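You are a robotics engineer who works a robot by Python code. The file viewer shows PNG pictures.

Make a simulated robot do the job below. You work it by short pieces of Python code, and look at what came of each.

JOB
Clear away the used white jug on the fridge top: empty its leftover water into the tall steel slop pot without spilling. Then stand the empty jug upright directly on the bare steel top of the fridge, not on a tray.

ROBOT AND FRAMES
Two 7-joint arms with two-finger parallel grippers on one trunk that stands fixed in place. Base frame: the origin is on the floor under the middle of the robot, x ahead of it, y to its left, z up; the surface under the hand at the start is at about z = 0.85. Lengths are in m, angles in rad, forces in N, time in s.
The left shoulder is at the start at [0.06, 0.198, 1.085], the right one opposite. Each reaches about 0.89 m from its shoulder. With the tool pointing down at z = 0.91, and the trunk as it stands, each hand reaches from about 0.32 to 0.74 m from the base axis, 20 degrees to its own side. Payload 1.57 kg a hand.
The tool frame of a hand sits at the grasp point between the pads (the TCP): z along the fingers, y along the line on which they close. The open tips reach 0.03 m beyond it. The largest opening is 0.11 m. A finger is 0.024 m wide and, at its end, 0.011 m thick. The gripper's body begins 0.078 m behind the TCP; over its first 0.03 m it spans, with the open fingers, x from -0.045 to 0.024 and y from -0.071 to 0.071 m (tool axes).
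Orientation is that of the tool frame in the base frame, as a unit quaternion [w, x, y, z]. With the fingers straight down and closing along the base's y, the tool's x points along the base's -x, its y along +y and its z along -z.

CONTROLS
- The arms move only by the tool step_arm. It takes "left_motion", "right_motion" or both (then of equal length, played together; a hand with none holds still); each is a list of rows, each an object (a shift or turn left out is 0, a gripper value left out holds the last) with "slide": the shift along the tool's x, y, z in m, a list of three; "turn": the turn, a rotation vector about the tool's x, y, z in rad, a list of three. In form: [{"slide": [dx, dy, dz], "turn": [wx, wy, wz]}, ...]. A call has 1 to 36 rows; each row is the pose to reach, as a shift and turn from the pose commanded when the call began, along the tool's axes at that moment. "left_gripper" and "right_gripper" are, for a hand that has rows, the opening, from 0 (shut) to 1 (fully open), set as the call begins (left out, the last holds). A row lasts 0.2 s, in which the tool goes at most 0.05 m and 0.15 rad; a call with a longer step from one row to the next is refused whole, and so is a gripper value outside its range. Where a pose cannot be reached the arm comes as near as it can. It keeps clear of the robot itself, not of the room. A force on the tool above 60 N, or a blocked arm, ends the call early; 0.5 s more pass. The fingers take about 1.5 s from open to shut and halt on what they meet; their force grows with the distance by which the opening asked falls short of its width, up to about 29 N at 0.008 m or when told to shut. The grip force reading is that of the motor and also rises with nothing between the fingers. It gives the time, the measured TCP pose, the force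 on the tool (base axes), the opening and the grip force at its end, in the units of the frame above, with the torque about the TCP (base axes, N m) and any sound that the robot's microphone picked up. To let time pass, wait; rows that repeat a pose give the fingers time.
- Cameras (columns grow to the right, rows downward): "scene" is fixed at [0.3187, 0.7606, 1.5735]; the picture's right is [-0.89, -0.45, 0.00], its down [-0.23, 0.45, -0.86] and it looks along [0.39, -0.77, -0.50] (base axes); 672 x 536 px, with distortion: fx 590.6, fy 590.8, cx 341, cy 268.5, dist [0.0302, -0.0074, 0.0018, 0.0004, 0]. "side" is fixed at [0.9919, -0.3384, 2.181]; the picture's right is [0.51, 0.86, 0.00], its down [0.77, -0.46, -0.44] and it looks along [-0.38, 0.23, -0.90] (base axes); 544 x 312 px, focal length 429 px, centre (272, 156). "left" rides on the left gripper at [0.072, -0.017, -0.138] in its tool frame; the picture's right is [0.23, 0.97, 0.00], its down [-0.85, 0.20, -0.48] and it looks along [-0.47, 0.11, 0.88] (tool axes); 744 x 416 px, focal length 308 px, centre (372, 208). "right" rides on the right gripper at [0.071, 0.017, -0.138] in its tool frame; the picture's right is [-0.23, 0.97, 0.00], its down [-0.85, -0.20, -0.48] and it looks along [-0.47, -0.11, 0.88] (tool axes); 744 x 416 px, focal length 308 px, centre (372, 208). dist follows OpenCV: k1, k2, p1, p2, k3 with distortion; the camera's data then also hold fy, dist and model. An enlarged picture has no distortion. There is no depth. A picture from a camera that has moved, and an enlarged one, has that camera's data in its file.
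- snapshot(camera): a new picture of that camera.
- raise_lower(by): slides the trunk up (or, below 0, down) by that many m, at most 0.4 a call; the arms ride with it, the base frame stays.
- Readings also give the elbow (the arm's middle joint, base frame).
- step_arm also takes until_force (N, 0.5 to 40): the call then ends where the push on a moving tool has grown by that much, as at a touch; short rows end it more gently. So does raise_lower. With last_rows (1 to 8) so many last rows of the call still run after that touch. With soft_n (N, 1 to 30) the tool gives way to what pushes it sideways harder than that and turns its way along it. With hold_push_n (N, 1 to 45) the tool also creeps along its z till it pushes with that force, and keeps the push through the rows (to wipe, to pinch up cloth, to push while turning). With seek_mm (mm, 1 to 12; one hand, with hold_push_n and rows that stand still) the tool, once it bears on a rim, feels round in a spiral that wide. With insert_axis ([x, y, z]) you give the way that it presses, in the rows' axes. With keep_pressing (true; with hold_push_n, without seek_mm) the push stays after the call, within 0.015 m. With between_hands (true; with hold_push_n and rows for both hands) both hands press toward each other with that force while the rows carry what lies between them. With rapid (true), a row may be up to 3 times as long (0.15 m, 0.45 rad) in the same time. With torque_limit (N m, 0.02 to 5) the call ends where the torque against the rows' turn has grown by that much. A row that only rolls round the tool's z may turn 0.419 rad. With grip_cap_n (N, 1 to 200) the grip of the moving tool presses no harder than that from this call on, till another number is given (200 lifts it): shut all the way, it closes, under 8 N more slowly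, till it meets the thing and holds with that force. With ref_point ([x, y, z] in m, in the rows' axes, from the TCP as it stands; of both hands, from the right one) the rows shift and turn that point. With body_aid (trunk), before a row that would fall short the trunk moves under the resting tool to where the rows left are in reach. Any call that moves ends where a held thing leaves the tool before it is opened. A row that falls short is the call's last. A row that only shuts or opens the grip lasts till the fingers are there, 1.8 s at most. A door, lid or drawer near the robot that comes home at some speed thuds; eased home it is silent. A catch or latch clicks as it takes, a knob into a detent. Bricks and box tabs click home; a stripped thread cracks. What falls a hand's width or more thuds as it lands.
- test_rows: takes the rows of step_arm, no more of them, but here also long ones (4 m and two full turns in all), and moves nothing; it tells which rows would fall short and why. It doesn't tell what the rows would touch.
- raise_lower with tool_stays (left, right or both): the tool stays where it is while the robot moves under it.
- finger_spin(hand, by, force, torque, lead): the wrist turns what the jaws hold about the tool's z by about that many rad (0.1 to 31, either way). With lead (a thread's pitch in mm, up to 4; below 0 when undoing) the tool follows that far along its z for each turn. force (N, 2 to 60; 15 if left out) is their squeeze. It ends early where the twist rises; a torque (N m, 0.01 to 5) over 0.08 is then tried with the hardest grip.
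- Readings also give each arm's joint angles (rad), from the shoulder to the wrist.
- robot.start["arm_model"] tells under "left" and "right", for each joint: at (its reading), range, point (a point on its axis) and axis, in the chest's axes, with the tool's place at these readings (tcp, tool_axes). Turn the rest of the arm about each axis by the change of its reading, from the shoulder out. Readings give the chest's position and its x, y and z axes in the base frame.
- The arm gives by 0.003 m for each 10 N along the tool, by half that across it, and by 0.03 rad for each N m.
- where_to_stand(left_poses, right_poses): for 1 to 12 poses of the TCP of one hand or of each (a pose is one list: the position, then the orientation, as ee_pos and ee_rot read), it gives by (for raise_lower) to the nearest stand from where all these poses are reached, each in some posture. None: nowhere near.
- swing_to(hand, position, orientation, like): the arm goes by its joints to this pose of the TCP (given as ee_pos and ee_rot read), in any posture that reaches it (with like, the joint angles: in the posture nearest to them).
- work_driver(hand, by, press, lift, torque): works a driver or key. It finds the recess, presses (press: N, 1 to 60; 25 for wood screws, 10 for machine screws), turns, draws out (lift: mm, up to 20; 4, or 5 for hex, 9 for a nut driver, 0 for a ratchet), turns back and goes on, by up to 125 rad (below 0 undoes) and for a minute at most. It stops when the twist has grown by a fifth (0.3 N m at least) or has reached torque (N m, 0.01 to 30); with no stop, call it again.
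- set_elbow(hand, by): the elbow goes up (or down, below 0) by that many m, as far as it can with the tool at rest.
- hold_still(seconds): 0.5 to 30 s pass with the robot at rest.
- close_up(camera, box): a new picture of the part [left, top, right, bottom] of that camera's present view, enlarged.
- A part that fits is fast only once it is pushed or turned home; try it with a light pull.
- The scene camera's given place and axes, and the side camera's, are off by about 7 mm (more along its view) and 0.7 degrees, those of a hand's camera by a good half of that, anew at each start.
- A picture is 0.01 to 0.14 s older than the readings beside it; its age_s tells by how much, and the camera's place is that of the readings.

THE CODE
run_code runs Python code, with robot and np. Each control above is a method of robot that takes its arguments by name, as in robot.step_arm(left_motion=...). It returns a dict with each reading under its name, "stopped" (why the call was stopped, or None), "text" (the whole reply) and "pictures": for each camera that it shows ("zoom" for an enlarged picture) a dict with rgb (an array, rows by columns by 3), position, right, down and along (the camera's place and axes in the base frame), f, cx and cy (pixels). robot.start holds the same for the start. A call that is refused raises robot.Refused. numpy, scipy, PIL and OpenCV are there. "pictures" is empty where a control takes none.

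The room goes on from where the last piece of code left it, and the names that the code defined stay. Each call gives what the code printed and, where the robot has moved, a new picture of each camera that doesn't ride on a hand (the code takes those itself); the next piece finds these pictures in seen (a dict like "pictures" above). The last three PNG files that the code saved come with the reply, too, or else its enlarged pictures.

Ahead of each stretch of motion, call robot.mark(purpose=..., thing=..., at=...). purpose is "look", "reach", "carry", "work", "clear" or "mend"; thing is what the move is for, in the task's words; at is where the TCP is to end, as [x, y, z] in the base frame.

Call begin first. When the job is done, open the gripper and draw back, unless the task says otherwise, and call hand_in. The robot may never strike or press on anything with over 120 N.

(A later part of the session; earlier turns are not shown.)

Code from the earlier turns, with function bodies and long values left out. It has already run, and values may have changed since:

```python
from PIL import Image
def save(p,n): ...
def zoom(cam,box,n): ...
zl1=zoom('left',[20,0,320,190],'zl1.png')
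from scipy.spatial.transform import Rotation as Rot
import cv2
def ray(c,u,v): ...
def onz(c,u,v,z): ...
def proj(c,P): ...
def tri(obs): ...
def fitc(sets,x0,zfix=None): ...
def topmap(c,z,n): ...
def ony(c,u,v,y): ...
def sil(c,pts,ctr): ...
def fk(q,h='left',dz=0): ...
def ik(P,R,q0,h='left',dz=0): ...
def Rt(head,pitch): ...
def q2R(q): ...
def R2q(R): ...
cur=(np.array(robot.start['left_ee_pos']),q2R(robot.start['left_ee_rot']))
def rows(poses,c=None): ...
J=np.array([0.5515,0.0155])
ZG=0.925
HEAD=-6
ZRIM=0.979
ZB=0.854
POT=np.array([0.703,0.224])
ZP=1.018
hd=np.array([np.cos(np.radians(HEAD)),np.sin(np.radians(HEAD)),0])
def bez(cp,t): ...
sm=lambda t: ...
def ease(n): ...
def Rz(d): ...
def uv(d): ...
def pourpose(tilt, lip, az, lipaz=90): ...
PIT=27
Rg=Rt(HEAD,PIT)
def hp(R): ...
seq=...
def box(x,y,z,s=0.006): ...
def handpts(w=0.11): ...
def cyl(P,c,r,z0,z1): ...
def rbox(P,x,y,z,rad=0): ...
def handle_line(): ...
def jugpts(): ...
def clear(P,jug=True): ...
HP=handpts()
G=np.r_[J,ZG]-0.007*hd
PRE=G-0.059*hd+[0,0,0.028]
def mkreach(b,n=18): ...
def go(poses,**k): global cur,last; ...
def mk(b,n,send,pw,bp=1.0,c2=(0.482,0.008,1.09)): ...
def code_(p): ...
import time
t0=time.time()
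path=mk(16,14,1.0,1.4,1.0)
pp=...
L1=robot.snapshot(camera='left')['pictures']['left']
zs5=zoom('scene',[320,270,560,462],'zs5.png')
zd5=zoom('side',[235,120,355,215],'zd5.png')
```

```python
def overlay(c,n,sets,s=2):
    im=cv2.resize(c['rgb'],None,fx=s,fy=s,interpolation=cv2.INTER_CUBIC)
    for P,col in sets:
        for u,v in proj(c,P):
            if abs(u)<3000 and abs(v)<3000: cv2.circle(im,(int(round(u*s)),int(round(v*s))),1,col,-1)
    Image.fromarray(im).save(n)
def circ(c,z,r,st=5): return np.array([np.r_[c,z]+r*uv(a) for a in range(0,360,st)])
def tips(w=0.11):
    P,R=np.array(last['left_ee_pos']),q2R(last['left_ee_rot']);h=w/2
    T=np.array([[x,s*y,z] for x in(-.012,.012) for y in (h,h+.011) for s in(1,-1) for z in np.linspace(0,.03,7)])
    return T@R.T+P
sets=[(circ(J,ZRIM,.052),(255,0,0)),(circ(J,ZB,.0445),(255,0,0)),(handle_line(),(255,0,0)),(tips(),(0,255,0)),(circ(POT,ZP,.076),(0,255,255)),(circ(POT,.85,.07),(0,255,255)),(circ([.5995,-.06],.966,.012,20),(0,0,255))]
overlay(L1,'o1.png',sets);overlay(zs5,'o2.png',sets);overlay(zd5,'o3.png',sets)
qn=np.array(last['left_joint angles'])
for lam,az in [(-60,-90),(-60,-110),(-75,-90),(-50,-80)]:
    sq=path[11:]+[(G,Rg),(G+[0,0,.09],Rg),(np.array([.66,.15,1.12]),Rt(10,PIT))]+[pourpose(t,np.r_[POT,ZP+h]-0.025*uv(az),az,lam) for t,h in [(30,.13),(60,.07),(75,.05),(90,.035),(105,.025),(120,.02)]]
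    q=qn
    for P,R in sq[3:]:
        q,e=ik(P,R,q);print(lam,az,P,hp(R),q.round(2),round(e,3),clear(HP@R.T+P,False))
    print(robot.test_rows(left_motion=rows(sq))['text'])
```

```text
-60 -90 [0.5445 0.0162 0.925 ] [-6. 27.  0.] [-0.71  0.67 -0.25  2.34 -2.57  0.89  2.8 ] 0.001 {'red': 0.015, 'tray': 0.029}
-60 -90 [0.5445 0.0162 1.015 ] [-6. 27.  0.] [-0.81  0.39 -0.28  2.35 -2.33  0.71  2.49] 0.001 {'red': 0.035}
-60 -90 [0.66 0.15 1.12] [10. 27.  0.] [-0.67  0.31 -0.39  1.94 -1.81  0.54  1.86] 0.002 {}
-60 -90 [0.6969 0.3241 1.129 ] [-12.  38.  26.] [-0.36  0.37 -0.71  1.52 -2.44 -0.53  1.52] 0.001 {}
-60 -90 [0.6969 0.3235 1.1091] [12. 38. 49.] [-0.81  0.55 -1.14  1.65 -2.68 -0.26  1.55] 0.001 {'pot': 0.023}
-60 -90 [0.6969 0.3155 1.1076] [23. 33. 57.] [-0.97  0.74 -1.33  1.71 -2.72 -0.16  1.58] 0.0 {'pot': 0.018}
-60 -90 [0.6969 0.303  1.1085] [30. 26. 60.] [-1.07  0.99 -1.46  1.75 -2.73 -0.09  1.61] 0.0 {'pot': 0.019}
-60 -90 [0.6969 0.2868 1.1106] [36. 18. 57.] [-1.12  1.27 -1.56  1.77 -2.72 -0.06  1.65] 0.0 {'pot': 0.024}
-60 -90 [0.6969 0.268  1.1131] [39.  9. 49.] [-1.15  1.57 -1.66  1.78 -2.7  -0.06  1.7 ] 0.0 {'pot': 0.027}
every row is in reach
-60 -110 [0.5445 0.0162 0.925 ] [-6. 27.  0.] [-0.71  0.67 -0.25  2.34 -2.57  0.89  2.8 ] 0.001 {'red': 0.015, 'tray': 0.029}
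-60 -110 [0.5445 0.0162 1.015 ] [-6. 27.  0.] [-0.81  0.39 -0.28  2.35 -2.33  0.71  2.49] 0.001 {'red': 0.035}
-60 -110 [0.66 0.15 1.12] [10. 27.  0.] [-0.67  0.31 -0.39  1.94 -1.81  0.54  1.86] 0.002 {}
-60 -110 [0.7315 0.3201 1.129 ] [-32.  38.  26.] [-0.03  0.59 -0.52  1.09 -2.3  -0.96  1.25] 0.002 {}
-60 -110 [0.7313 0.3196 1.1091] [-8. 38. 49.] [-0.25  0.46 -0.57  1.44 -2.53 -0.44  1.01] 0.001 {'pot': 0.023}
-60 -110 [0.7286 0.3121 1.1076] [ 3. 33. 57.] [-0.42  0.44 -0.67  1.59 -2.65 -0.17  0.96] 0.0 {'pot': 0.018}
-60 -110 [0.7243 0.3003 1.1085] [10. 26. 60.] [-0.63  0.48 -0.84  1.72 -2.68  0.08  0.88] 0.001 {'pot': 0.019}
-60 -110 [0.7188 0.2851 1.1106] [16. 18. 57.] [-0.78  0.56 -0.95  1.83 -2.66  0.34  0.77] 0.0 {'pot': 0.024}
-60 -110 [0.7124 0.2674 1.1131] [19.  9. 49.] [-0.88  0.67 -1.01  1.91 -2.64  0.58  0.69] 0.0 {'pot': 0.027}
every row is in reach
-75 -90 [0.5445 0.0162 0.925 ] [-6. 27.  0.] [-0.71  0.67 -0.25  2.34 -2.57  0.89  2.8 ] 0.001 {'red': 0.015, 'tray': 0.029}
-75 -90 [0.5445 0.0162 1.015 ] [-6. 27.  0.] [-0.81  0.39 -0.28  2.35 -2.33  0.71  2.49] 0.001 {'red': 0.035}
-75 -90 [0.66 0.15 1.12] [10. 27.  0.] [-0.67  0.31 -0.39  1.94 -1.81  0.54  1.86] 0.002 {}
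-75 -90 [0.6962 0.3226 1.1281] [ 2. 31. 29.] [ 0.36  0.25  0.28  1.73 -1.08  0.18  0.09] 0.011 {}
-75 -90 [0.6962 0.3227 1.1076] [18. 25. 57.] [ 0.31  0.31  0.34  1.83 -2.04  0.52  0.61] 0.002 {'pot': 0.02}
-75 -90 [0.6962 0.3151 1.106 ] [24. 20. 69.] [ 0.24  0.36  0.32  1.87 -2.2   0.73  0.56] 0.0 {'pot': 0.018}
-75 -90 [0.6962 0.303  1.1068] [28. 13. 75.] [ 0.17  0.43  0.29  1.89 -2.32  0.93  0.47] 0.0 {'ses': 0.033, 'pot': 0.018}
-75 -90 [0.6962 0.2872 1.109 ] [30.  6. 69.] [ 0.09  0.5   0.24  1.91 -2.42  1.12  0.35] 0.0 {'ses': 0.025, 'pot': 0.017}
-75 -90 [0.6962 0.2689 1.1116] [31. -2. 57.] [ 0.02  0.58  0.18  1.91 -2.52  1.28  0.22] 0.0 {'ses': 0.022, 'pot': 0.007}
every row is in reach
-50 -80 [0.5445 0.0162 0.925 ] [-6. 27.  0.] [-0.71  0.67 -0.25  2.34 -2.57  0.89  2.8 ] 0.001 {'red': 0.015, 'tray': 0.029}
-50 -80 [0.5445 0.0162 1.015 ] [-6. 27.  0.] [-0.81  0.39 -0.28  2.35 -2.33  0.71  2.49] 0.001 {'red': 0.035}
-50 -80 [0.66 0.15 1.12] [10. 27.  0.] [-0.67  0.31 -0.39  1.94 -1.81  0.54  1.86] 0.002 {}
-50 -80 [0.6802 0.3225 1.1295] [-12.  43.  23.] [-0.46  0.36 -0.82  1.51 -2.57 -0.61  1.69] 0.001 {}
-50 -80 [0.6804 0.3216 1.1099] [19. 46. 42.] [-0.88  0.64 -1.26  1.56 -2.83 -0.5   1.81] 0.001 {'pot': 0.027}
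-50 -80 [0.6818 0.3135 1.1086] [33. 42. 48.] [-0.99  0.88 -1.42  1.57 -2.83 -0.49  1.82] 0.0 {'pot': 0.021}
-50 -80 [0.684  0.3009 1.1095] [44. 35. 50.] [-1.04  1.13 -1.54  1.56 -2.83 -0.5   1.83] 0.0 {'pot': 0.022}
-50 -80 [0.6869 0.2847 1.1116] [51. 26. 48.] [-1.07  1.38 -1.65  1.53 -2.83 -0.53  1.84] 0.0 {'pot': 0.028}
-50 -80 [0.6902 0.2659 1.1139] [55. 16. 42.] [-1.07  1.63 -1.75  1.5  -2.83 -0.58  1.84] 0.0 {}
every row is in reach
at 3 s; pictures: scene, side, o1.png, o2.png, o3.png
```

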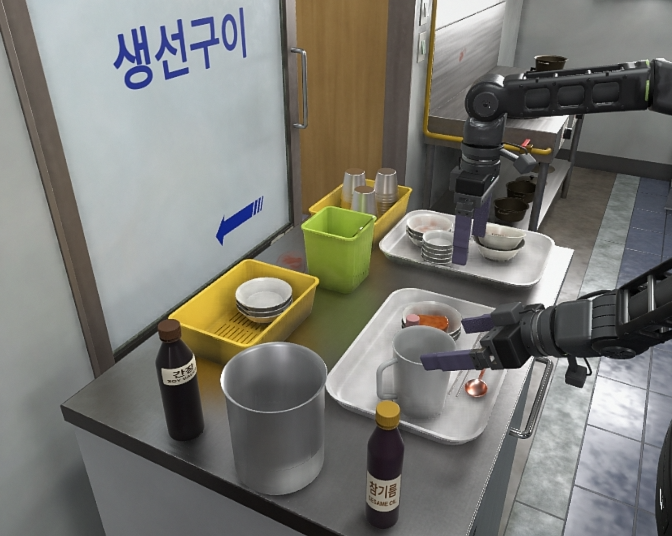

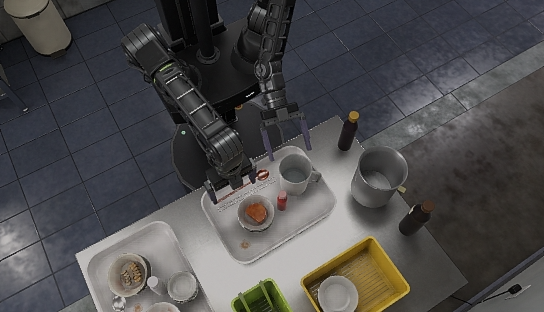

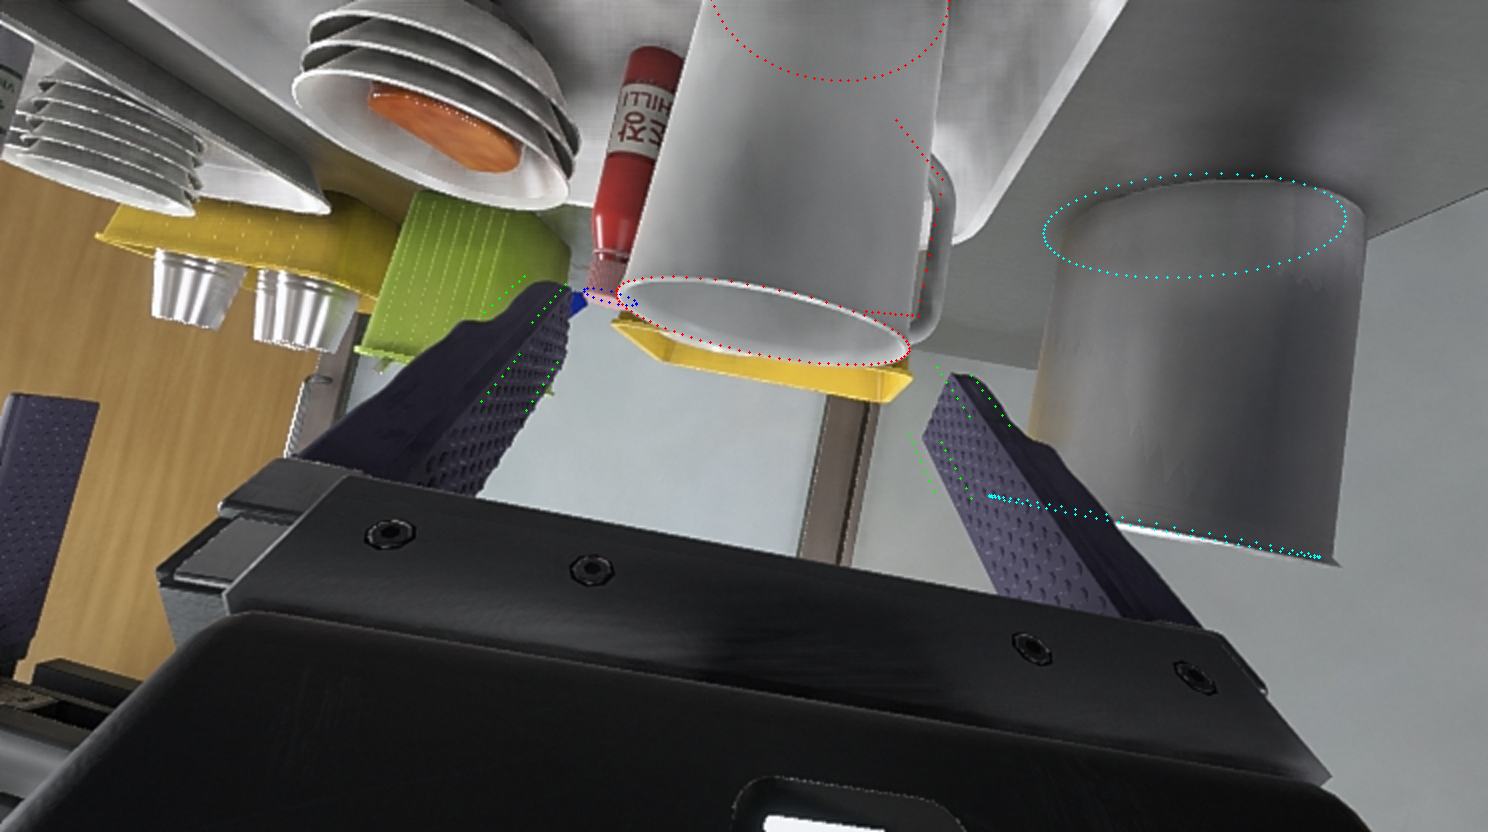

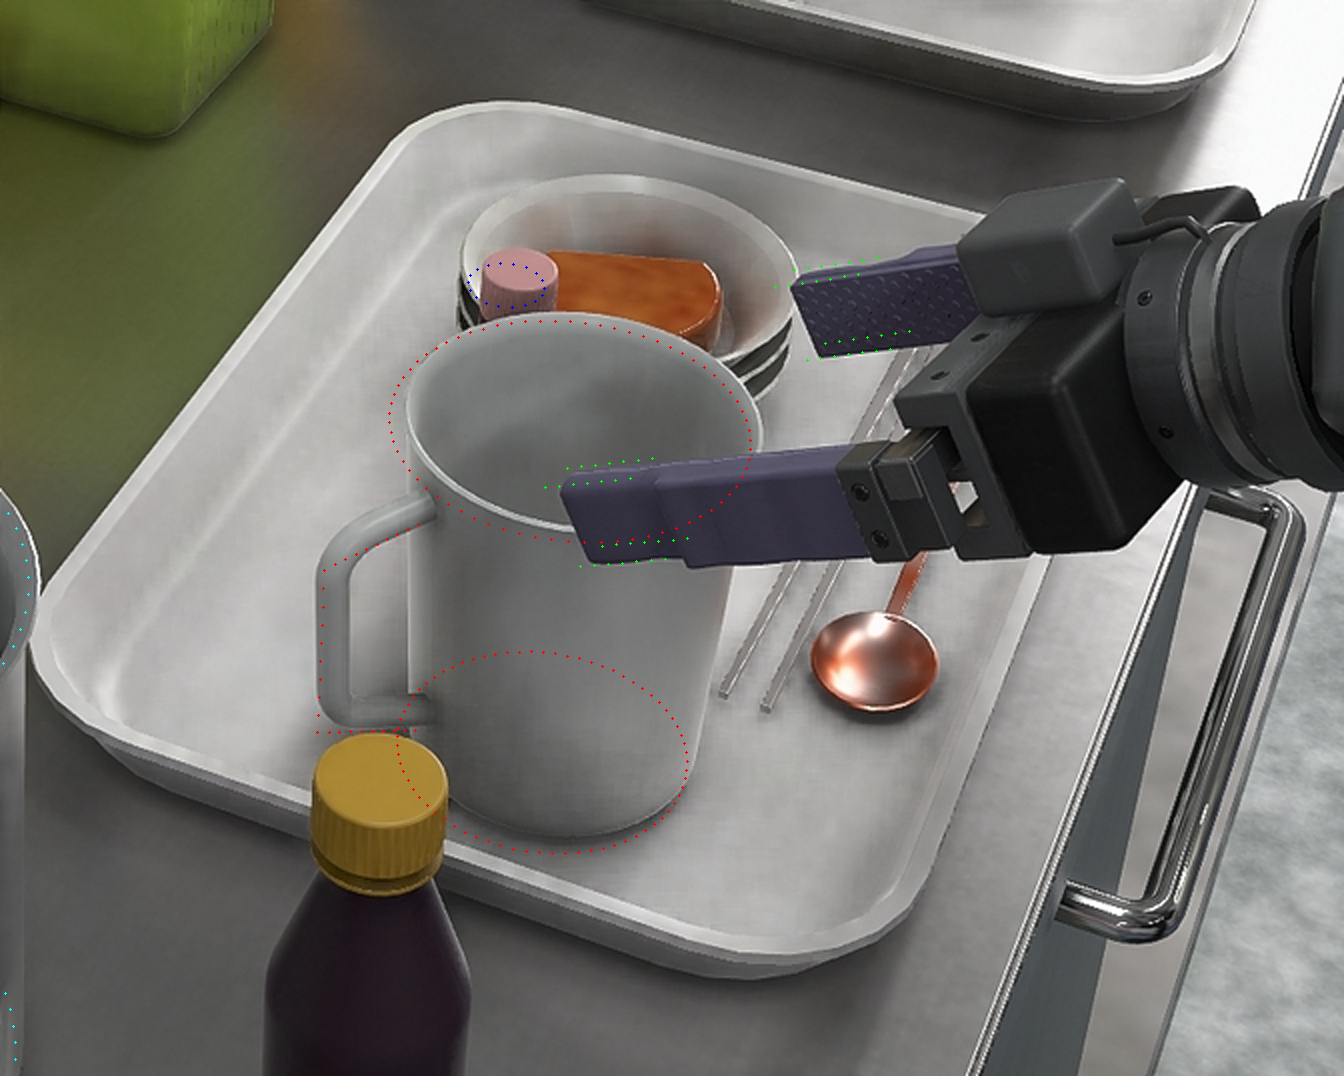

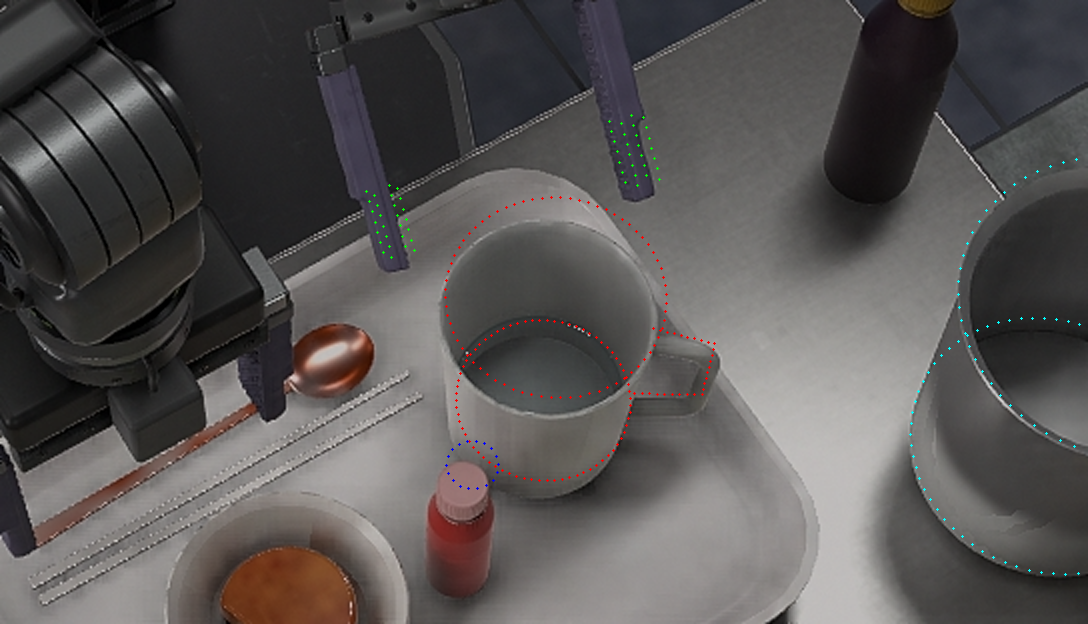

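```python
J=np.array([0.552,0.014]);POT=np.array([0.700,0.229]);ZP=1.019;HAZ=53
G=np.r_[J,ZG]-0.007*hd
from scipy.spatial.transform import Slerp
def slerp(A,B,t): return Rot.from_rotvec(Rot.from_matrix(B@A.T).as_rotvec()*t).as_matrix()@A
app=[(bez([cur[0],G-0.066*hd+[0,0,.05],G-0.062*hd+[0,0,.008],G],t),slerp(cur[1],Rg,sm(min(1,t/0.3)))) for t in ease(12)]
pp=cur
for P,R in app:
    print(P,hp(R),round(Rot.from_matrix(R@pp[1].T).magnitude(),3),clear(HP@R.T+P));pp=(P,R)
print(robot.test_rows(left_motion=rows(app))['text'])
for z in (0.858,0.865,0.87,0.875,0.88,0.885):
    print(z,[round(np.linalg.norm(onz(zl1,u,v,z)[:2]-[0.5529,0.0165]),4) for u,v in [(332,145),(360,220),(430,267),(362,140),(385,205),(440,252)]])
```

```text
[0.4893 0.0239 1.0071] [-12.  32.   0.] 0.012 {'jug': 0.015}
[0.4875 0.0234 0.9992] [-10.  30.   0.] 0.042 {'jug': 0.014}
[0.4862 0.0229 0.9897] [-8. 28.  0.] 0.06 {'jug': 0.014}
[0.4859 0.0223 0.9791] [-6. 27.  0.] 0.037 {'jug': 0.012}
[0.4872 0.0217 0.9683] [-6. 27.  0.] 0.0 {'jug': 0.013}
[0.4905 0.0209 0.9577] [-6. 27.  0.] 0.0 {'jug': 0.013}
[0.4963 0.0201 0.9482] [-6. 27.  0.] 0.0 {'jug': 0.011}
[0.5043 0.0191 0.9401] [-6. 27.  0.] 0.0 {'jug': 0.009}
[0.5143 0.018  0.9338] [-6. 27.  0.] 0.0 {'jug': 0.007}
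[0.5252 0.0168 0.9293] [-6. 27.  0.] 0.0 {'red': 0.034, 'tray': 0.033, 'jug': 0.007, 'hdl': 0.029}
[0.536  0.0157 0.9265] [-6. 27.  0.] 0.0 {'red': 0.023, 'tray': 0.03, 'jug': 0.007, 'hdl': 0.018}
[0.545  0.0147 0.925 ] [-6. 27.  0.] 0.0 {'red': 0.014, 'tray': 0.029, 'jug': 0.006, 'hdl': 0.009}
every row is in reach
0.858 [np.float64(0.0611), np.float64(0.0628), np.float64(0.0561), np.float64(0.0465), np.float64(0.046), np.float64(0.0457)]
0.865 [np.float64(0.0567), np.float64(0.0582), np.float64(0.0528), np.float64(0.0426), np.float64(0.0417), np.float64(0.0428)]
0.87 [np.float64(0.0536), np.float64(0.0549), np.float64(0.0506), np.float64(0.0398), np.float64(0.0387), np.float64(0.0408)]
0.875 [np.float64(0.0505), np.float64(0.0516), np.float64(0.0484), np.float64(0.0371), np.float64(0.0356), np.float64(0.0389)]
0.88 [np.float64(0.0474), np.float64(0.0484), np.float64(0.0463), np.float64(0.0344), np.float64(0.0326), np.float64(0.0372)]
0.885 [np.float64(0.0444), np.float64(0.0451), np.float64(0.0443), np.float64(0.0318), np.float64(0.0296), np.float64(0.0356)]
at 3 s; pictures: scene, side
```

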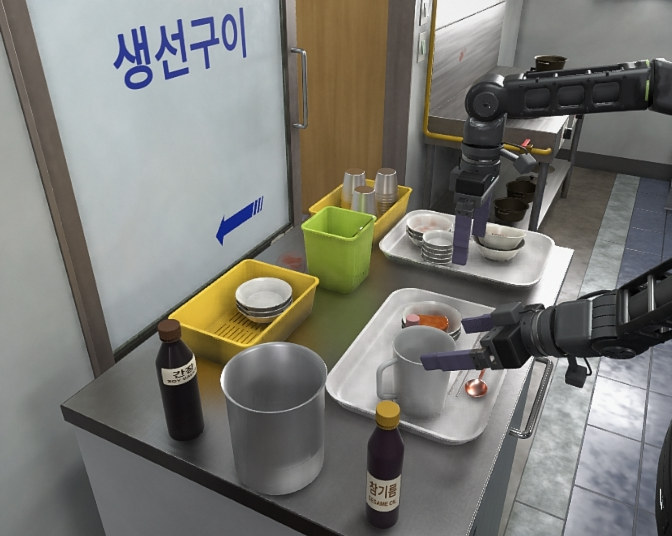

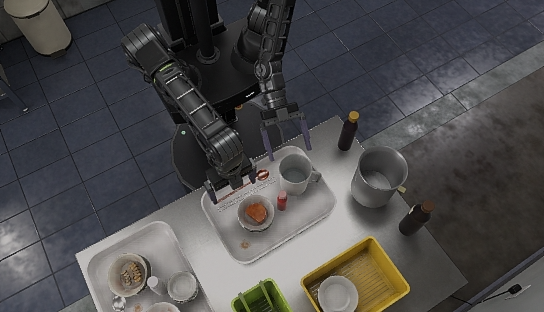

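```python
robot.mark(purpose='reach',thing='white jug',at=G.tolist())
go(app)
L2=robot.snapshot(camera='left')['pictures']['left'];save(L2,'L2.png')
zs6=zoom('scene',[320,290,520,450],'zs6.png');zd6=zoom('side',[250,135,350,205],'zd6.png')
```

```text
time: 6.2
left_ee_pos: [0.5451, 0.0133, 0.9262]
left_ee_rot: [0.521, 0.045, 0.852, -0.028]
left_wrist_force: [-0.2, 0.3, 0.1]
left_ft_torque: [-0.01, -0.03, -0.02]
left_grip_width: 0.11
left_gripper_force: 0.0
left_joint angles: [-0.67, 0.651, -0.202, 2.347, -2.56, 0.897, 2.77]
left_elbow: [0.2311, 0.1529, 1.3362]
right_ee_pos: [0.5496, -0.1975, 1.0861]
right_ee_rot: [-0.001, -0.001, 1.0, 0.0]
right_wrist_force: [0.1, 0.4, 0.1]
right_ft_torque: [0.03, 0.02, 0.0]
right_grip_width: 0.11
right_gripper_force: 0.3
right_joint angles: [-0.393, 0.436, -0.307, 1.365, -0.222, 1.401, 0.15]
right_elbow: [0.2109, -0.2418, 1.3519]
left joints allow a turn about the tool's z of: [6.283, -1.047]
trunk travel left (down, up): [-0.533, 0.057]
chest position: [0.0019, 0.0004, 1.0859]
chest axes: [[1.0, 0.0, -0.0018], [0.0, 1.0, 0.0005], [0.0018, -0.0005, 1.0]]
err [ 0.0001 -0.0014  0.0012] [-0.0006  0.0019 -0.0013]
zs6.png {'f': 1990.3, 'cx': 70.5, 'cy': -71.7} (538, 672, 3)
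zd6.png {'f': 1910.4, 'cx': 147.2, 'cy': 93.6} (312, 544, 3)
at 6 s; pictures: scene, side, L2.png, zs6.png, zd6.png
```

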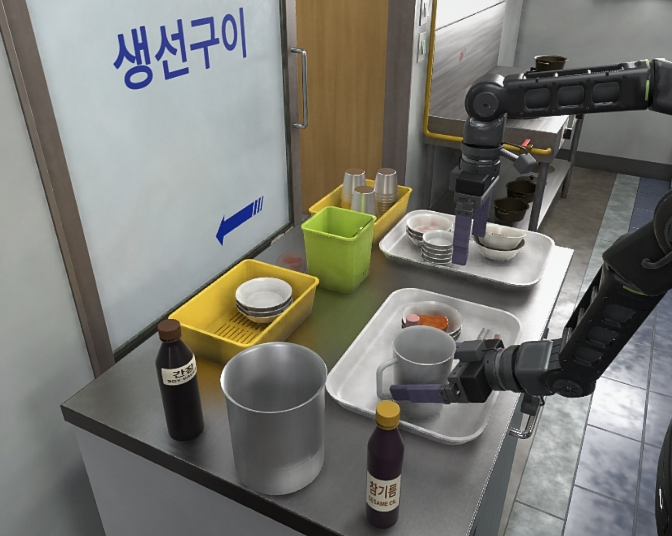

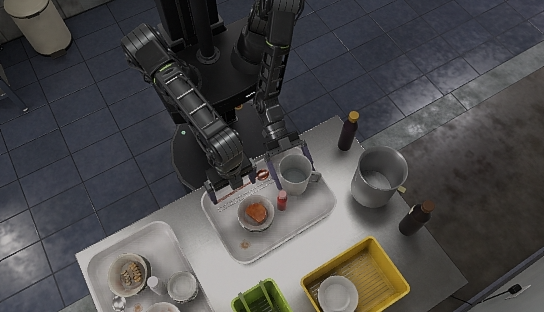

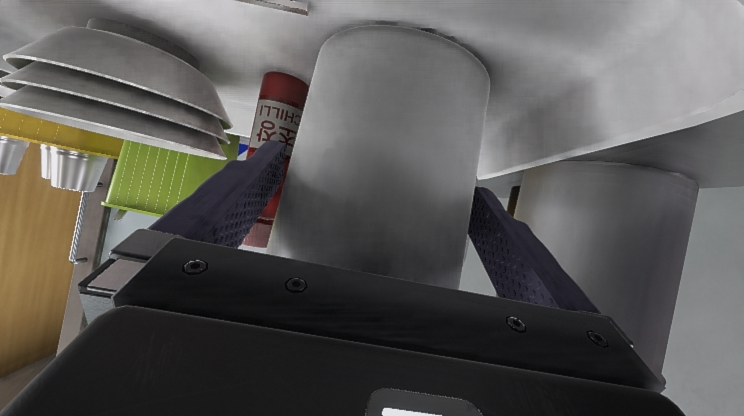

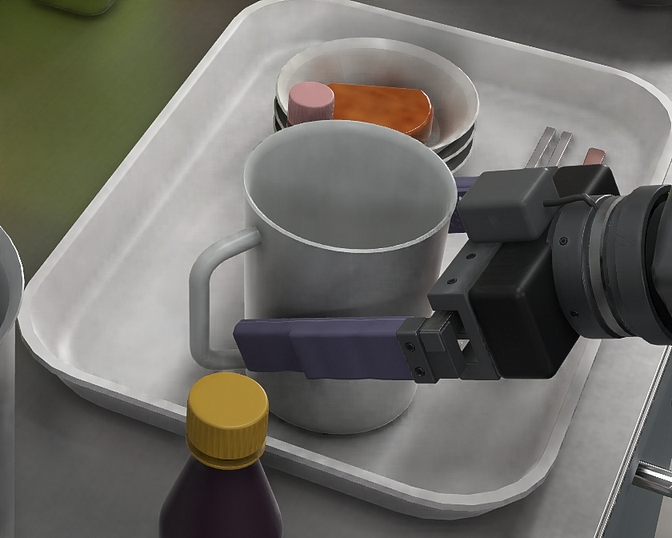

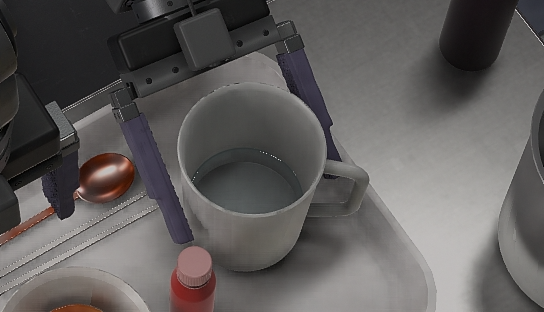

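```python
go([cur],left_gripper=0.0,grip_cap_n=26)
L3=robot.snapshot(camera='left')['pictures']['left'];save(L3,'L3.png')
JP=(jugpts()-G)@Rg; HC=handpts(0.096)
def report(ps,q,pp=None,jug=True,hand=None):
    pp=pp or cur
    for P,R in ps:
        q,e=ik(P,R,q);ax=R@Rg.T@[0,0,1]
        print(P.round(3),hp(R)[:2],'tilt %.0f'%np.degrees(np.arccos(min(1,ax[2]))),q.round(2),round(e,2),'d %.3f %.3f'%(np.linalg.norm(P-pp[0]),Rot.from_matrix(R@pp[1].T).magnitude()),'H',clear((HC if hand is None else hand)@R.T+P,not jug),'J',clear(JP@R.T+P,False) if jug else '');pp=(P,R)
    return q
qn=np.array(last['left_joint angles'])
for lam,az in [(-70,-70),(-65,-60)]:
    sq=[(G+[0,0,.09],Rg),(np.array([.6,.1,1.11]),Rt(12,PIT)),(np.array([.64,.2,1.13]),Rt(24,PIT))]+[pourpose(t,np.r_[POT,ZP+h]-0.022*uv(az),az+da,lam) for t,h,da in [(20,.15,15),(40,.10,6),(60,.06,0),(75,.05,0),(90,.035,0),(105,.027,0),(118,.02,0)]]
    report(sq,qn);print(robot.test_rows(left_motion=rows(sq))['text'])
```

```text
time: 7.1
left_ee_pos: [0.5446, 0.0133, 0.9265]
left_ee_rot: [0.521, 0.046, 0.852, -0.028]
left_wrist_force: [-0.4, -0.7, 0.4]
left_mean force: [0.11, -0.06, 0.52]
left_ft_torque: [-0.12, 0.11, 0.01]
left_grip_width: 0.0978
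left_gripper_force: 25.1
left_joint angles: [-0.67, 0.651, -0.204, 2.349, -2.562, 0.901, 2.77]
left_elbow: [0.2311, 0.1529, 1.3362]
right_ee_pos: [0.5496, -0.1976, 1.086]
right_ee_rot: [-0.001, -0.001, 1.0, 0.0]
right_wrist_force: [0.9, 0.3, -0.8]
right_mean force: [-0.3, 0.08, 0.12]
right_ft_torque: [0.0, -0.01, 0.02]
right_grip_width: 0.11
right_gripper_force: 0.0
right_joint angles: [-0.391, 0.436, -0.307, 1.365, -0.222, 1.401, 0.15]
right_elbow: [0.2109, -0.2418, 1.3519]
left joints allow a turn about the tool's z of: [6.283, -1.047]
trunk travel left (down, up): [-0.533, 0.057]
chest position: [0.0018, 0.0003, 1.0859]
chest axes: [[1.0, 0.0, -0.0017], [0.0, 1.0, 0.0005], [0.0017, -0.0005, 1.0]]
err [-0.0004 -0.0014  0.0015] [ 0.0004  0.0019 -0.003 ]
[0.545 0.015 1.015] [-6. 27.] tilt 0 [-0.76  0.39 -0.22  2.34 -2.32  0.72  2.47] 0.0 d 0.090 0.000 H {} J {'red': 0.027}
[0.6  0.1  1.11] [12. 27.] tilt 0 [-0.73  0.27 -0.25  2.1  -1.78  0.76  1.96] 0.0 d 0.139 0.314 H {} J {}
[0.64 0.2  1.13] [24. 27.] tilt 0 [-0.63  0.28 -0.33  1.95 -1.68  0.77  1.84] 0.0 d 0.110 0.209 H {} J {}
[0.647 0.303 1.137] [26. 32.] tilt 20 [-0.47  0.2  -0.39  1.87 -1.5   0.61  1.14] 0.0 d 0.103 0.382 H {} J {}
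[0.653 0.315 1.113] [30. 33.] tilt 40 [-0.45  0.27 -0.41  1.84 -1.52  0.62  0.81] 0.0 d 0.028 0.382 H {'pot': 0.035} J {'pot': 0.03}
[0.661 0.317 1.099] [36. 29.] tilt 60 [-0.48  0.36 -0.43  1.83 -1.63  0.71  0.63] 0.0 d 0.016 0.364 H {'pot': 0.016} J {'pot': 0.03}
[0.664 0.31  1.108] [43. 24.] tilt 75 [-0.54  0.45 -0.44  1.78 -1.65  0.88  0.49] 0.0 d 0.011 0.262 H {'pot': 0.023} J {}
[0.668 0.298 1.108] [48. 18.] tilt 90 [-0.58  0.56 -0.46  1.74 -1.69  1.02  0.37] 0.0 d 0.012 0.262 H {'pot': 0.023} J {}
[0.673 0.283 1.113] [52. 10.] tilt 105 [-0.63  0.68 -0.49  1.69 -1.73  1.14  0.24] 0.0 d 0.016 0.262 H {'pot': 0.026} J {'pot': 0.027}
[0.679 0.268 1.112] [53.  3.] tilt 118 [-0.65  0.79 -0.51  1.64 -1.77  1.23  0.14] 0.0 d 0.016 0.227 H {'pot': 0.014} J {'pot': 0.02}
every row is in reach
[0.545 0.015 1.015] [-6. 27.] tilt 0 [-0.76  0.39 -0.22  2.34 -2.32  0.72  2.47] 0.0 d 0.090 0.000 H {} J {'red': 0.027}
[0.6  0.1  1.11] [12. 27.] tilt 0 [-0.73  0.27 -0.25  2.1  -1.78  0.76  1.96] 0.0 d 0.139 0.314 H {} J {}
[0.64 0.2  1.13] [24. 27.] tilt 0 [-0.63  0.28 -0.33  1.95 -1.68  0.77  1.84] 0.0 d 0.110 0.209 H {} J {}
[0.635 0.293 1.137] [31. 34.] tilt 20 [-0.51  0.21 -0.36  1.86 -1.43  0.74  1.17] 0.0 d 0.094 0.356 H {} J {}
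[0.639 0.306 1.113] [36. 36.] tilt 40 [-0.47  0.28 -0.36  1.81 -1.38  0.77  0.78] 0.0 d 0.028 0.382 H {} J {'pot': 0.03}
[0.646 0.309 1.1  ] [44. 34.] tilt 60 [-0.48  0.39 -0.37  1.75 -1.43  0.88  0.52] 0.0 d 0.016 0.364 H {'pot': 0.017} J {'pot': 0.03}
[0.65  0.302 1.108] [53. 29.] tilt 75 [-0.52  0.5  -0.37  1.66 -1.43  1.05  0.35] 0.0 d 0.012 0.262 H {'pot': 0.024} J {}
[0.657 0.292 1.109] [59. 22.] tilt 90 [-0.56  0.64 -0.39  1.57 -1.46  1.19  0.21] 0.0 d 0.012 0.262 H {'pot': 0.023} J {}
[0.665 0.278 1.113] [64. 14.] tilt 105 [-0.58  0.77 -0.41  1.47 -1.49  1.31  0.05] 0.0 d 0.017 0.262 H {'pot': 0.03} J {'pot': 0.027}
[0.673 0.264 1.113] [66.  7.] tilt 118 [-0.61  0.9  -0.46  1.4  -1.52  1.38 -0.08] 0.0 d 0.016 0.227 H {'pot': 0.021} J {'pot': 0.02}
every row is in reach
at 7 s; pictures: scene, side, L3.png
```

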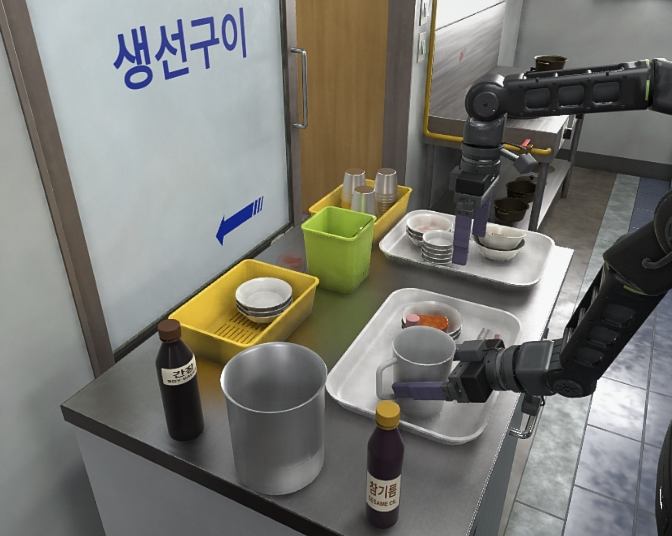

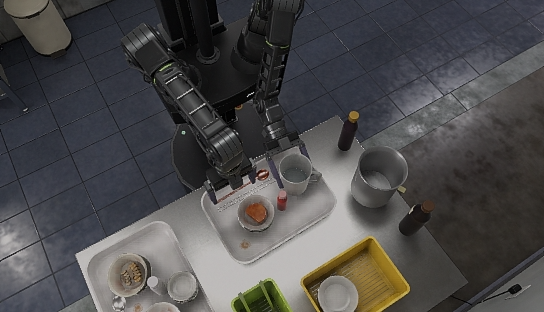

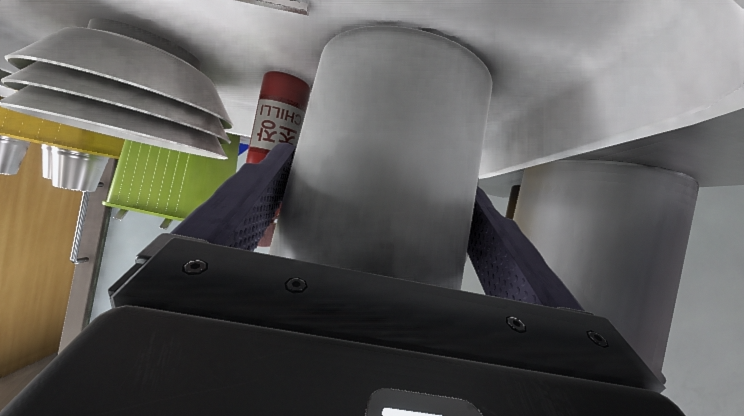

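```python
from scipy.interpolate import PchipInterpolator,CubicSpline
LAM,AZ=-67,-68
TT=[0,20,40,60,75,90,105,118]
Hh=PchipInterpolator(TT,[.175,.148,.106,.066,.049,.036,.028,.025]);DA=PchipInterpolator(TT,[24,15,6,0,0,0,0,0])
def pp_(t): return pourpose(t,np.r_[POT,ZP+Hh(t)]-0.022*uv(AZ),AZ+float(DA(t)),LAM)
def spline(keys,times,n):
    Rref=keys[0][1]
    X=np.array([np.r_[P,Rot.from_matrix(R@Rref.T).as_rotvec()] for P,R in keys])
    f=PchipInterpolator(np.r_[times[0]-1,times,times[-1]+1],np.vstack([X[0],X,X[-1]]))
    return [(x[:3],Rot.from_rotvec(x[3:]).as_matrix()@Rref) for x in f(np.linspace(times[0],times[-1],n+1)[1:])]
carry=spline([cur,(G+[0,0.003,.06],Rg),(np.array([.585,.085,1.10]),Rt(10,PIT)),(np.array([.63,.20,1.135]),Rt(23,PIT)),pp_(20),pp_(42)],[0,1.1,2.8,4.0,5.3,6.6],33)
qc=report(carry,qn);print(robot.test_rows(left_motion=rows(carry+[pp_(70),pp_(95),pp_(118)]))['text'])
```

```text
[0.545 0.015 0.928] [-6. 27.] tilt 0 [-0.67  0.65 -0.2   2.34 -2.56  0.89  2.77] 0.0 d 0.003 0.000 H {'red': 0.015, 'tray': 0.032} J {'red': 0.022, 'tray': -0.007}
[0.545 0.015 0.937] [-6. 27.] tilt 0 [-0.68  0.62 -0.21  2.34 -2.54  0.87  2.74] 0.0 d 0.009 0.000 H {'red': 0.016} J {'red': 0.023, 'tray': -0.006}
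[0.545 0.016 0.95 ] [-6. 27.] tilt 0 [-0.69  0.58 -0.21  2.35 -2.51  0.85  2.71] 0.0 d 0.013 0.000 H {'red': 0.016} J {'red': 0.024, 'tray': 0.007}
[0.545 0.016 0.965] [-6. 27.] tilt 0 [-0.71  0.54 -0.22  2.35 -2.48  0.82  2.67] 0.0 d 0.014 0.000 H {'red': 0.016} J {'red': 0.025, 'tray': 0.022}
[0.545 0.017 0.979] [-6. 27.] tilt 0 [-0.73  0.49 -0.22  2.36 -2.45  0.79  2.62] 0.0 d 0.014 0.000 H {'red': 0.019} J {'red': 0.027}
[0.545 0.019 0.991] [-6. 27.] tilt 0 [-0.74  0.45 -0.23  2.36 -2.41  0.76  2.58] 0.0 d 0.013 0.002 H {'red': 0.024} J {'red': 0.028}
[0.547 0.022 1.005] [-5. 27.] tilt 0 [-0.76  0.41 -0.24  2.35 -2.35  0.74  2.52] 0.0 d 0.014 0.014 H {'red': 0.03} J {'red': 0.031}
[0.55  0.027 1.02 ] [-4. 27.] tilt 0 [-0.77  0.38 -0.25  2.33 -2.28  0.72  2.45] 0.0 d 0.016 0.025 H {} J {}
[0.555 0.034 1.035] [-2. 27.] tilt 0 [-0.79  0.35 -0.26  2.31 -2.19  0.71  2.37] 0.0 d 0.018 0.033 H {} J {}
[0.56  0.042 1.051] [ 0. 27.] tilt 0 [-0.8   0.32 -0.27  2.28 -2.1   0.71  2.28] 0.0 d 0.018 0.039 H {} J {}
[0.566 0.052 1.065] [ 3. 27.] tilt 0 [-0.81  0.3  -0.28  2.25 -2.01  0.72  2.2 ] 0.0 d 0.019 0.043 H {} J {}
[0.573 0.063 1.079] [ 5. 27.] tilt 0 [-0.82  0.28 -0.28  2.22 -1.93  0.73  2.13] 0.0 d 0.018 0.044 H {} J {}
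[0.579 0.074 1.091] [ 8. 27.] tilt 0 [-0.81  0.27 -0.29  2.18 -1.86  0.75  2.07] 0.0 d 0.017 0.042 H {} J {}
[0.585 0.085 1.1  ] [10. 27.] tilt 0 [-0.81  0.26 -0.3   2.15 -1.81  0.76  2.02] 0.0 d 0.016 0.038 H {} J {}
[0.592 0.099 1.108] [12. 27.] tilt 0 [-0.8   0.26 -0.31  2.12 -1.77  0.77  1.98] 0.0 d 0.018 0.041 H {} J {}
[0.6   0.117 1.116] [15. 27.] tilt 0 [-0.79  0.26 -0.32  2.09 -1.74  0.78  1.94] 0.0 d 0.022 0.049 H {} J {}
[0.609 0.138 1.123] [18. 27.] tilt 0 [-0.77  0.26 -0.34  2.05 -1.7   0.79  1.9 ] 0.0 d 0.024 0.050 H {} J {'pot': 0.034}
[0.618 0.16  1.129] [21. 27.] tilt 0 [-0.75  0.26 -0.36  2.02 -1.68  0.79  1.87] 0.0 d 0.024 0.044 H {} J {}
[0.625 0.181 1.134] [22. 27.] tilt 0 [-0.72  0.25 -0.37  1.99 -1.67  0.78  1.85] 0.0 d 0.023 0.031 H {} J {}
[0.63  0.2   1.135] [23. 27.] tilt 0 [-0.7   0.24 -0.39  1.98 -1.68  0.76  1.83] 0.0 d 0.020 0.012 H {} J {}
[0.633 0.218 1.135] [23. 27.] tilt 1 [-0.67  0.23 -0.41  1.98 -1.69  0.72  1.79] 0.0 d 0.019 0.016 H {} J {}
[0.636 0.238 1.135] [23. 28.] tilt 3 [-0.65  0.21 -0.43  1.97 -1.67  0.68  1.71] 0.0 d 0.020 0.044 H {} J {}
[0.638 0.257 1.135] [23. 29.] tilt 6 [-0.62  0.2  -0.45  1.95 -1.64  0.64  1.58] 0.0 d 0.019 0.063 H {} J {}
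[0.641 0.275 1.135] [24. 31.] tilt 10 [-0.59  0.19 -0.46  1.93 -1.58  0.61  1.43] 0.0 d 0.018 0.075 H {} J {}
[0.642 0.289 1.135] [24. 32.] tilt 14 [-0.57  0.19 -0.47  1.9  -1.52  0.59  1.28] 0.0 d 0.014 0.078 H {} J {}
[0.644 0.299 1.135] [25. 33.] tilt 18 [-0.55  0.19 -0.47  1.88 -1.47  0.58  1.15] 0.0 d 0.010 0.073 H {} J {'pot': 0.034}
[0.645 0.303 1.135] [26. 33.] tilt 22 [-0.54  0.2  -0.47  1.86 -1.43  0.58  1.05] 0.0 d 0.005 0.065 H {} J {'pot': 0.032}
[0.647 0.306 1.133] [26. 34.] tilt 26 [-0.53  0.21 -0.47  1.85 -1.41  0.59  0.95] 0.0 d 0.004 0.078 H {} J {'pot': 0.03}
[0.648 0.309 1.129] [27. 34.] tilt 30 [-0.52  0.23 -0.46  1.83 -1.4   0.6   0.86] 0.0 d 0.005 0.085 H {} J {'pot': 0.029}
[0.649 0.312 1.125] [28. 35.] tilt 35 [-0.52  0.24 -0.46  1.83 -1.39  0.61  0.78] 0.0 d 0.005 0.083 H {} J {'pot': 0.031}
[0.65  0.313 1.121] [29. 35.] tilt 38 [-0.51  0.25 -0.46  1.82 -1.4   0.62  0.72] 0.0 d 0.004 0.071 H {} J {'pot': 0.034}
[0.651 0.314 1.118] [30. 35.] tilt 41 [-0.51  0.26 -0.46  1.82 -1.4   0.62  0.68] 0.0 d 0.003 0.050 H {} J {'pot': 0.035}
[0.651 0.315 1.117] [30. 35.] tilt 42 [-0.51  0.27 -0.46  1.82 -1.4   0.62  0.67] 0.0 d 0.001 0.019 H {} J {}
every row is in reach
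at 7 s; pictures: scene, side
```

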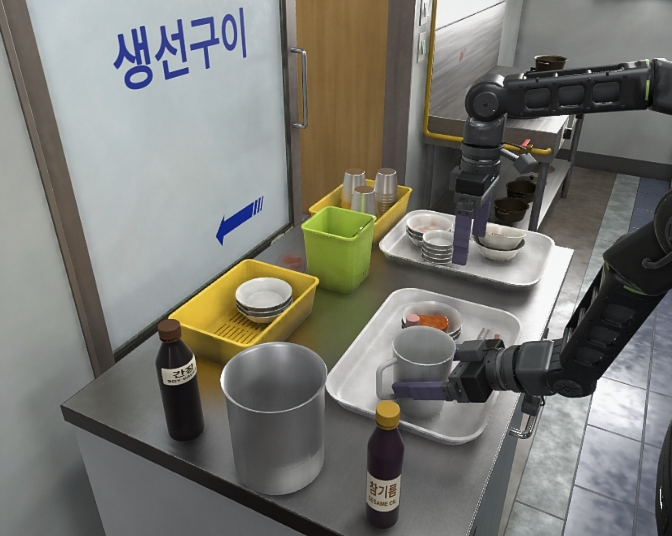

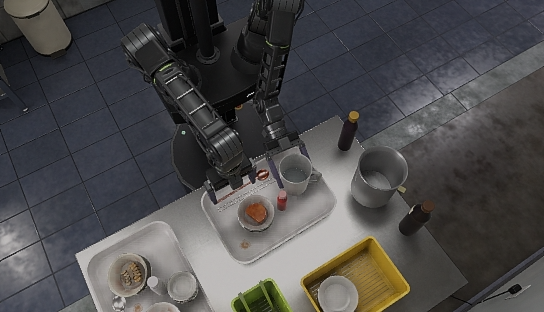

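```python
robot.mark(purpose='carry',thing='white jug to the steel slop pot',at=carry[-1][0].tolist())
go(carry)
def look(tag,bs,bd):
    global Lk,zs,zd
    P,R=np.array(last['left_ee_pos']),q2R(last['left_ee_rot'])
    Gm=np.array([0.5446,0.0133,0.9265])
    tf=lambda X:((X-Gm)@Rg)@R.T+P
    sets=[(tf(circ(J,ZRIM,.052)),(255,0,0)),(tf(circ(J,ZB,.0445)),(255,0,0)),(circ(POT,ZP,.076),(0,255,255))]
    Lk=robot.snapshot(camera='left')['pictures']['left']
    zs=robot.close_up(camera='scene',box=bs)['pictures']['zoom'];zd=robot.close_up(camera='side',box=bd)['pictures']['zoom']
    overlay(Lk,tag+'l.png',sets,1);overlay(zs,tag+'s.png',sets,1);overlay(zd,tag+'d.png',sets,2)
look('c',[150,220,500,500],[320,100,460,210])
```

```text
time: 14.5
left_ee_pos: [0.6496, 0.3129, 1.1173]
left_ee_rot: [0.358, 0.141, 0.875, 0.292]
left_wrist_force: [-0.3, -0.9, -3.7]
left_ft_torque: [-0.05, 0.02, -0.04]
left_grip_width: 0.0977
left_gripper_force: 25.1
left_joint angles: [-0.518, 0.25, -0.468, 1.829, -1.4, 0.627, 0.658]
left_elbow: [0.16, 0.2618, 1.3696]
right_ee_pos: [0.5489, -0.1971, 1.0857]
right_ee_rot: [-0.001, -0.001, 1.0, 0.0]
right_wrist_force: [-0.2, -0.5, 0.2]
right_ft_torque: [0.03, -0.02, 0.0]
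right_grip_width: 0.11
right_gripper_force: 0.0
right_joint angles: [-0.393, 0.436, -0.307, 1.365, -0.223, 1.401, 0.152]
right_elbow: [0.2133, -0.2398, 1.3506]
left joints allow a turn about the tool's z of: [3.665, -2.269]
trunk travel left (down, up): [-0.533, 0.057]
chest position: [0.0023, -0.0002, 1.0851]
chest axes: [[1.0, 0.0, -0.0021], [0.0, 1.0, -0.0002], [0.0021, 0.0002, 1.0]]
err [-0.0013 -0.0018 -0.    ] [-0.0042  0.0009 -0.0038]
at 15 s; pictures: scene, side, cl.png, cs.png, cd.png
```

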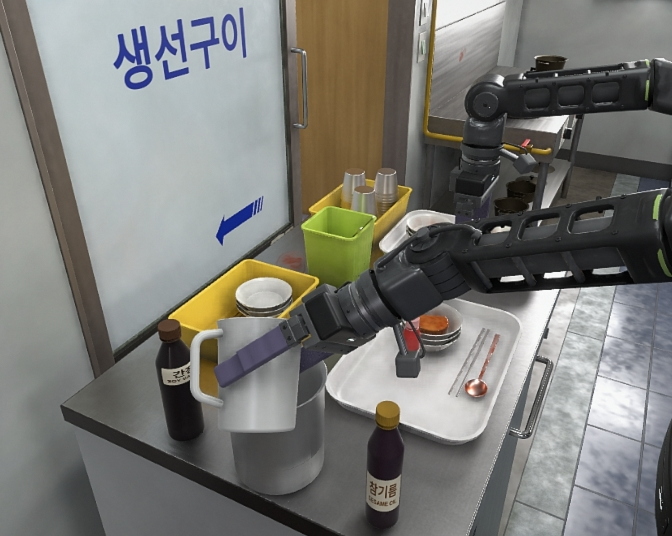

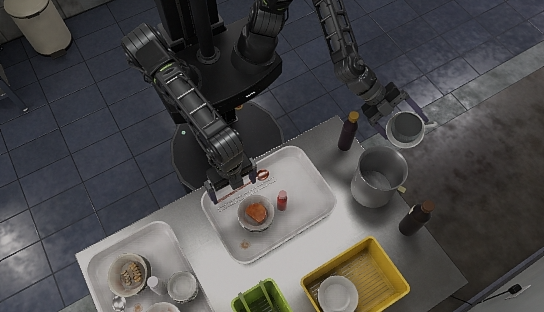

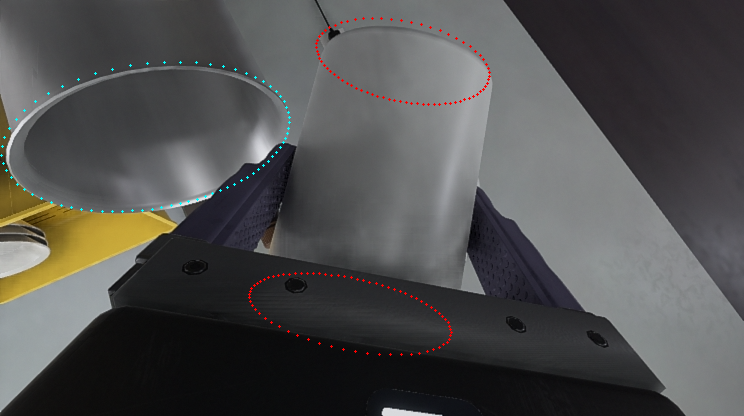

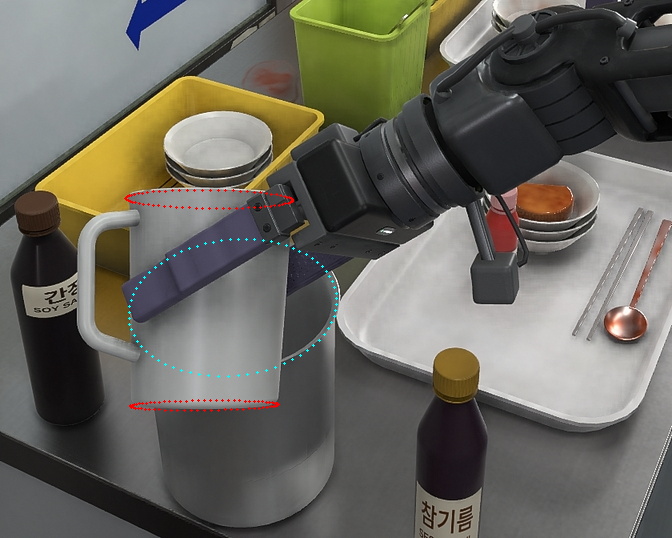

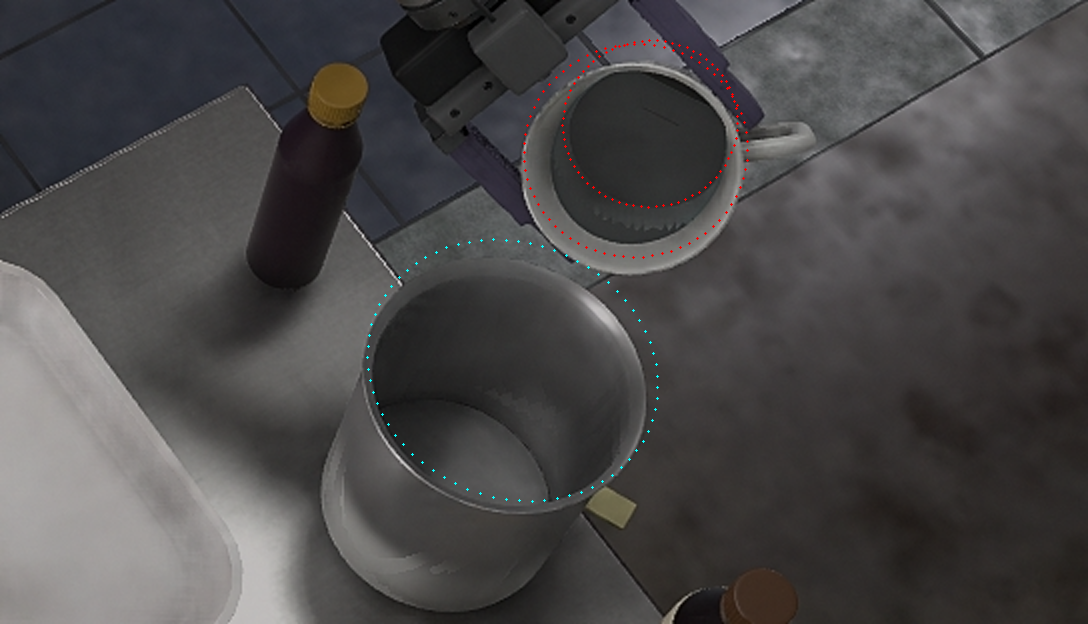

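```python
tf_=PchipInterpolator([-1,0,5,17,28,36,37],[42,42,58,75,93,116,116])
pour=[pp_(float(tf_(i))) for i in range(1,37)]
mc=min(min(list(clear(np.vstack([HC,JP])@R.T+P,False).values())+[1]) for P,R in pour)
t_=robot.test_rows(left_motion=rows(pour))['text'];print(mc,t_)
if mc>0.014 and t_.startswith('every'):
    robot.mark(purpose='work',thing='pour the water from the white jug into the steel slop pot',at=pour[-1][0].tolist())
    go(pour)
    last=robot.hold_still(seconds=1.5);print(last['left_wrist_force'],last.get('left_mean force'))
    look('p',[150,220,500,500],[320,100,460,210])
```

```text
0.022 every row is in reach
time: 22.1
left_ee_pos: [0.6759, 0.2692, 1.1185]
left_ee_rot: [0.002, 0.413, 0.621, 0.666]
left_wrist_force: [0.4, 0.7, -1.2]
left_ft_torque: [0.0, 0.04, 0.03]
left_grip_width: 0.0974
left_gripper_force: 24.5
left_joint angles: [-0.681, 0.78, -0.534, 1.599, -1.653, 1.225, 0.054]
left_elbow: [0.2551, 0.1372, 1.3137]
right_ee_pos: [0.5489, -0.1976, 1.0857]
right_ee_rot: [-0.001, -0.001, 1.0, 0.0]
right_wrist_force: [-0.4, -0.4, 0.1]
right_ft_torque: [-0.01, -0.01, -0.01]
right_grip_width: 0.11
right_gripper_force: 0.1
right_joint angles: [-0.393, 0.435, -0.307, 1.367, -0.223, 1.401, 0.152]
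right_elbow: [0.2133, -0.2401, 1.3536]
left joints allow a turn about the tool's z of: [2.967, -2.967]
trunk travel left (down, up): [-0.533, 0.057]
chest position: [0.0025, -0.0007, 1.0851]
chest axes: [[1.0, 0.0, -0.0022], [0.0, 1.0, 0.0003], [0.0022, -0.0003, 1.0]]
err [-0.0007 -0.0005  0.0014] [-0.0005 -0.003  -0.0024]
[0.0, 0.2, -1.1] [0.13, -0.18, -1.46]
at 24 s; pictures: scene, side, pl.png, ps.png, pd.png
```

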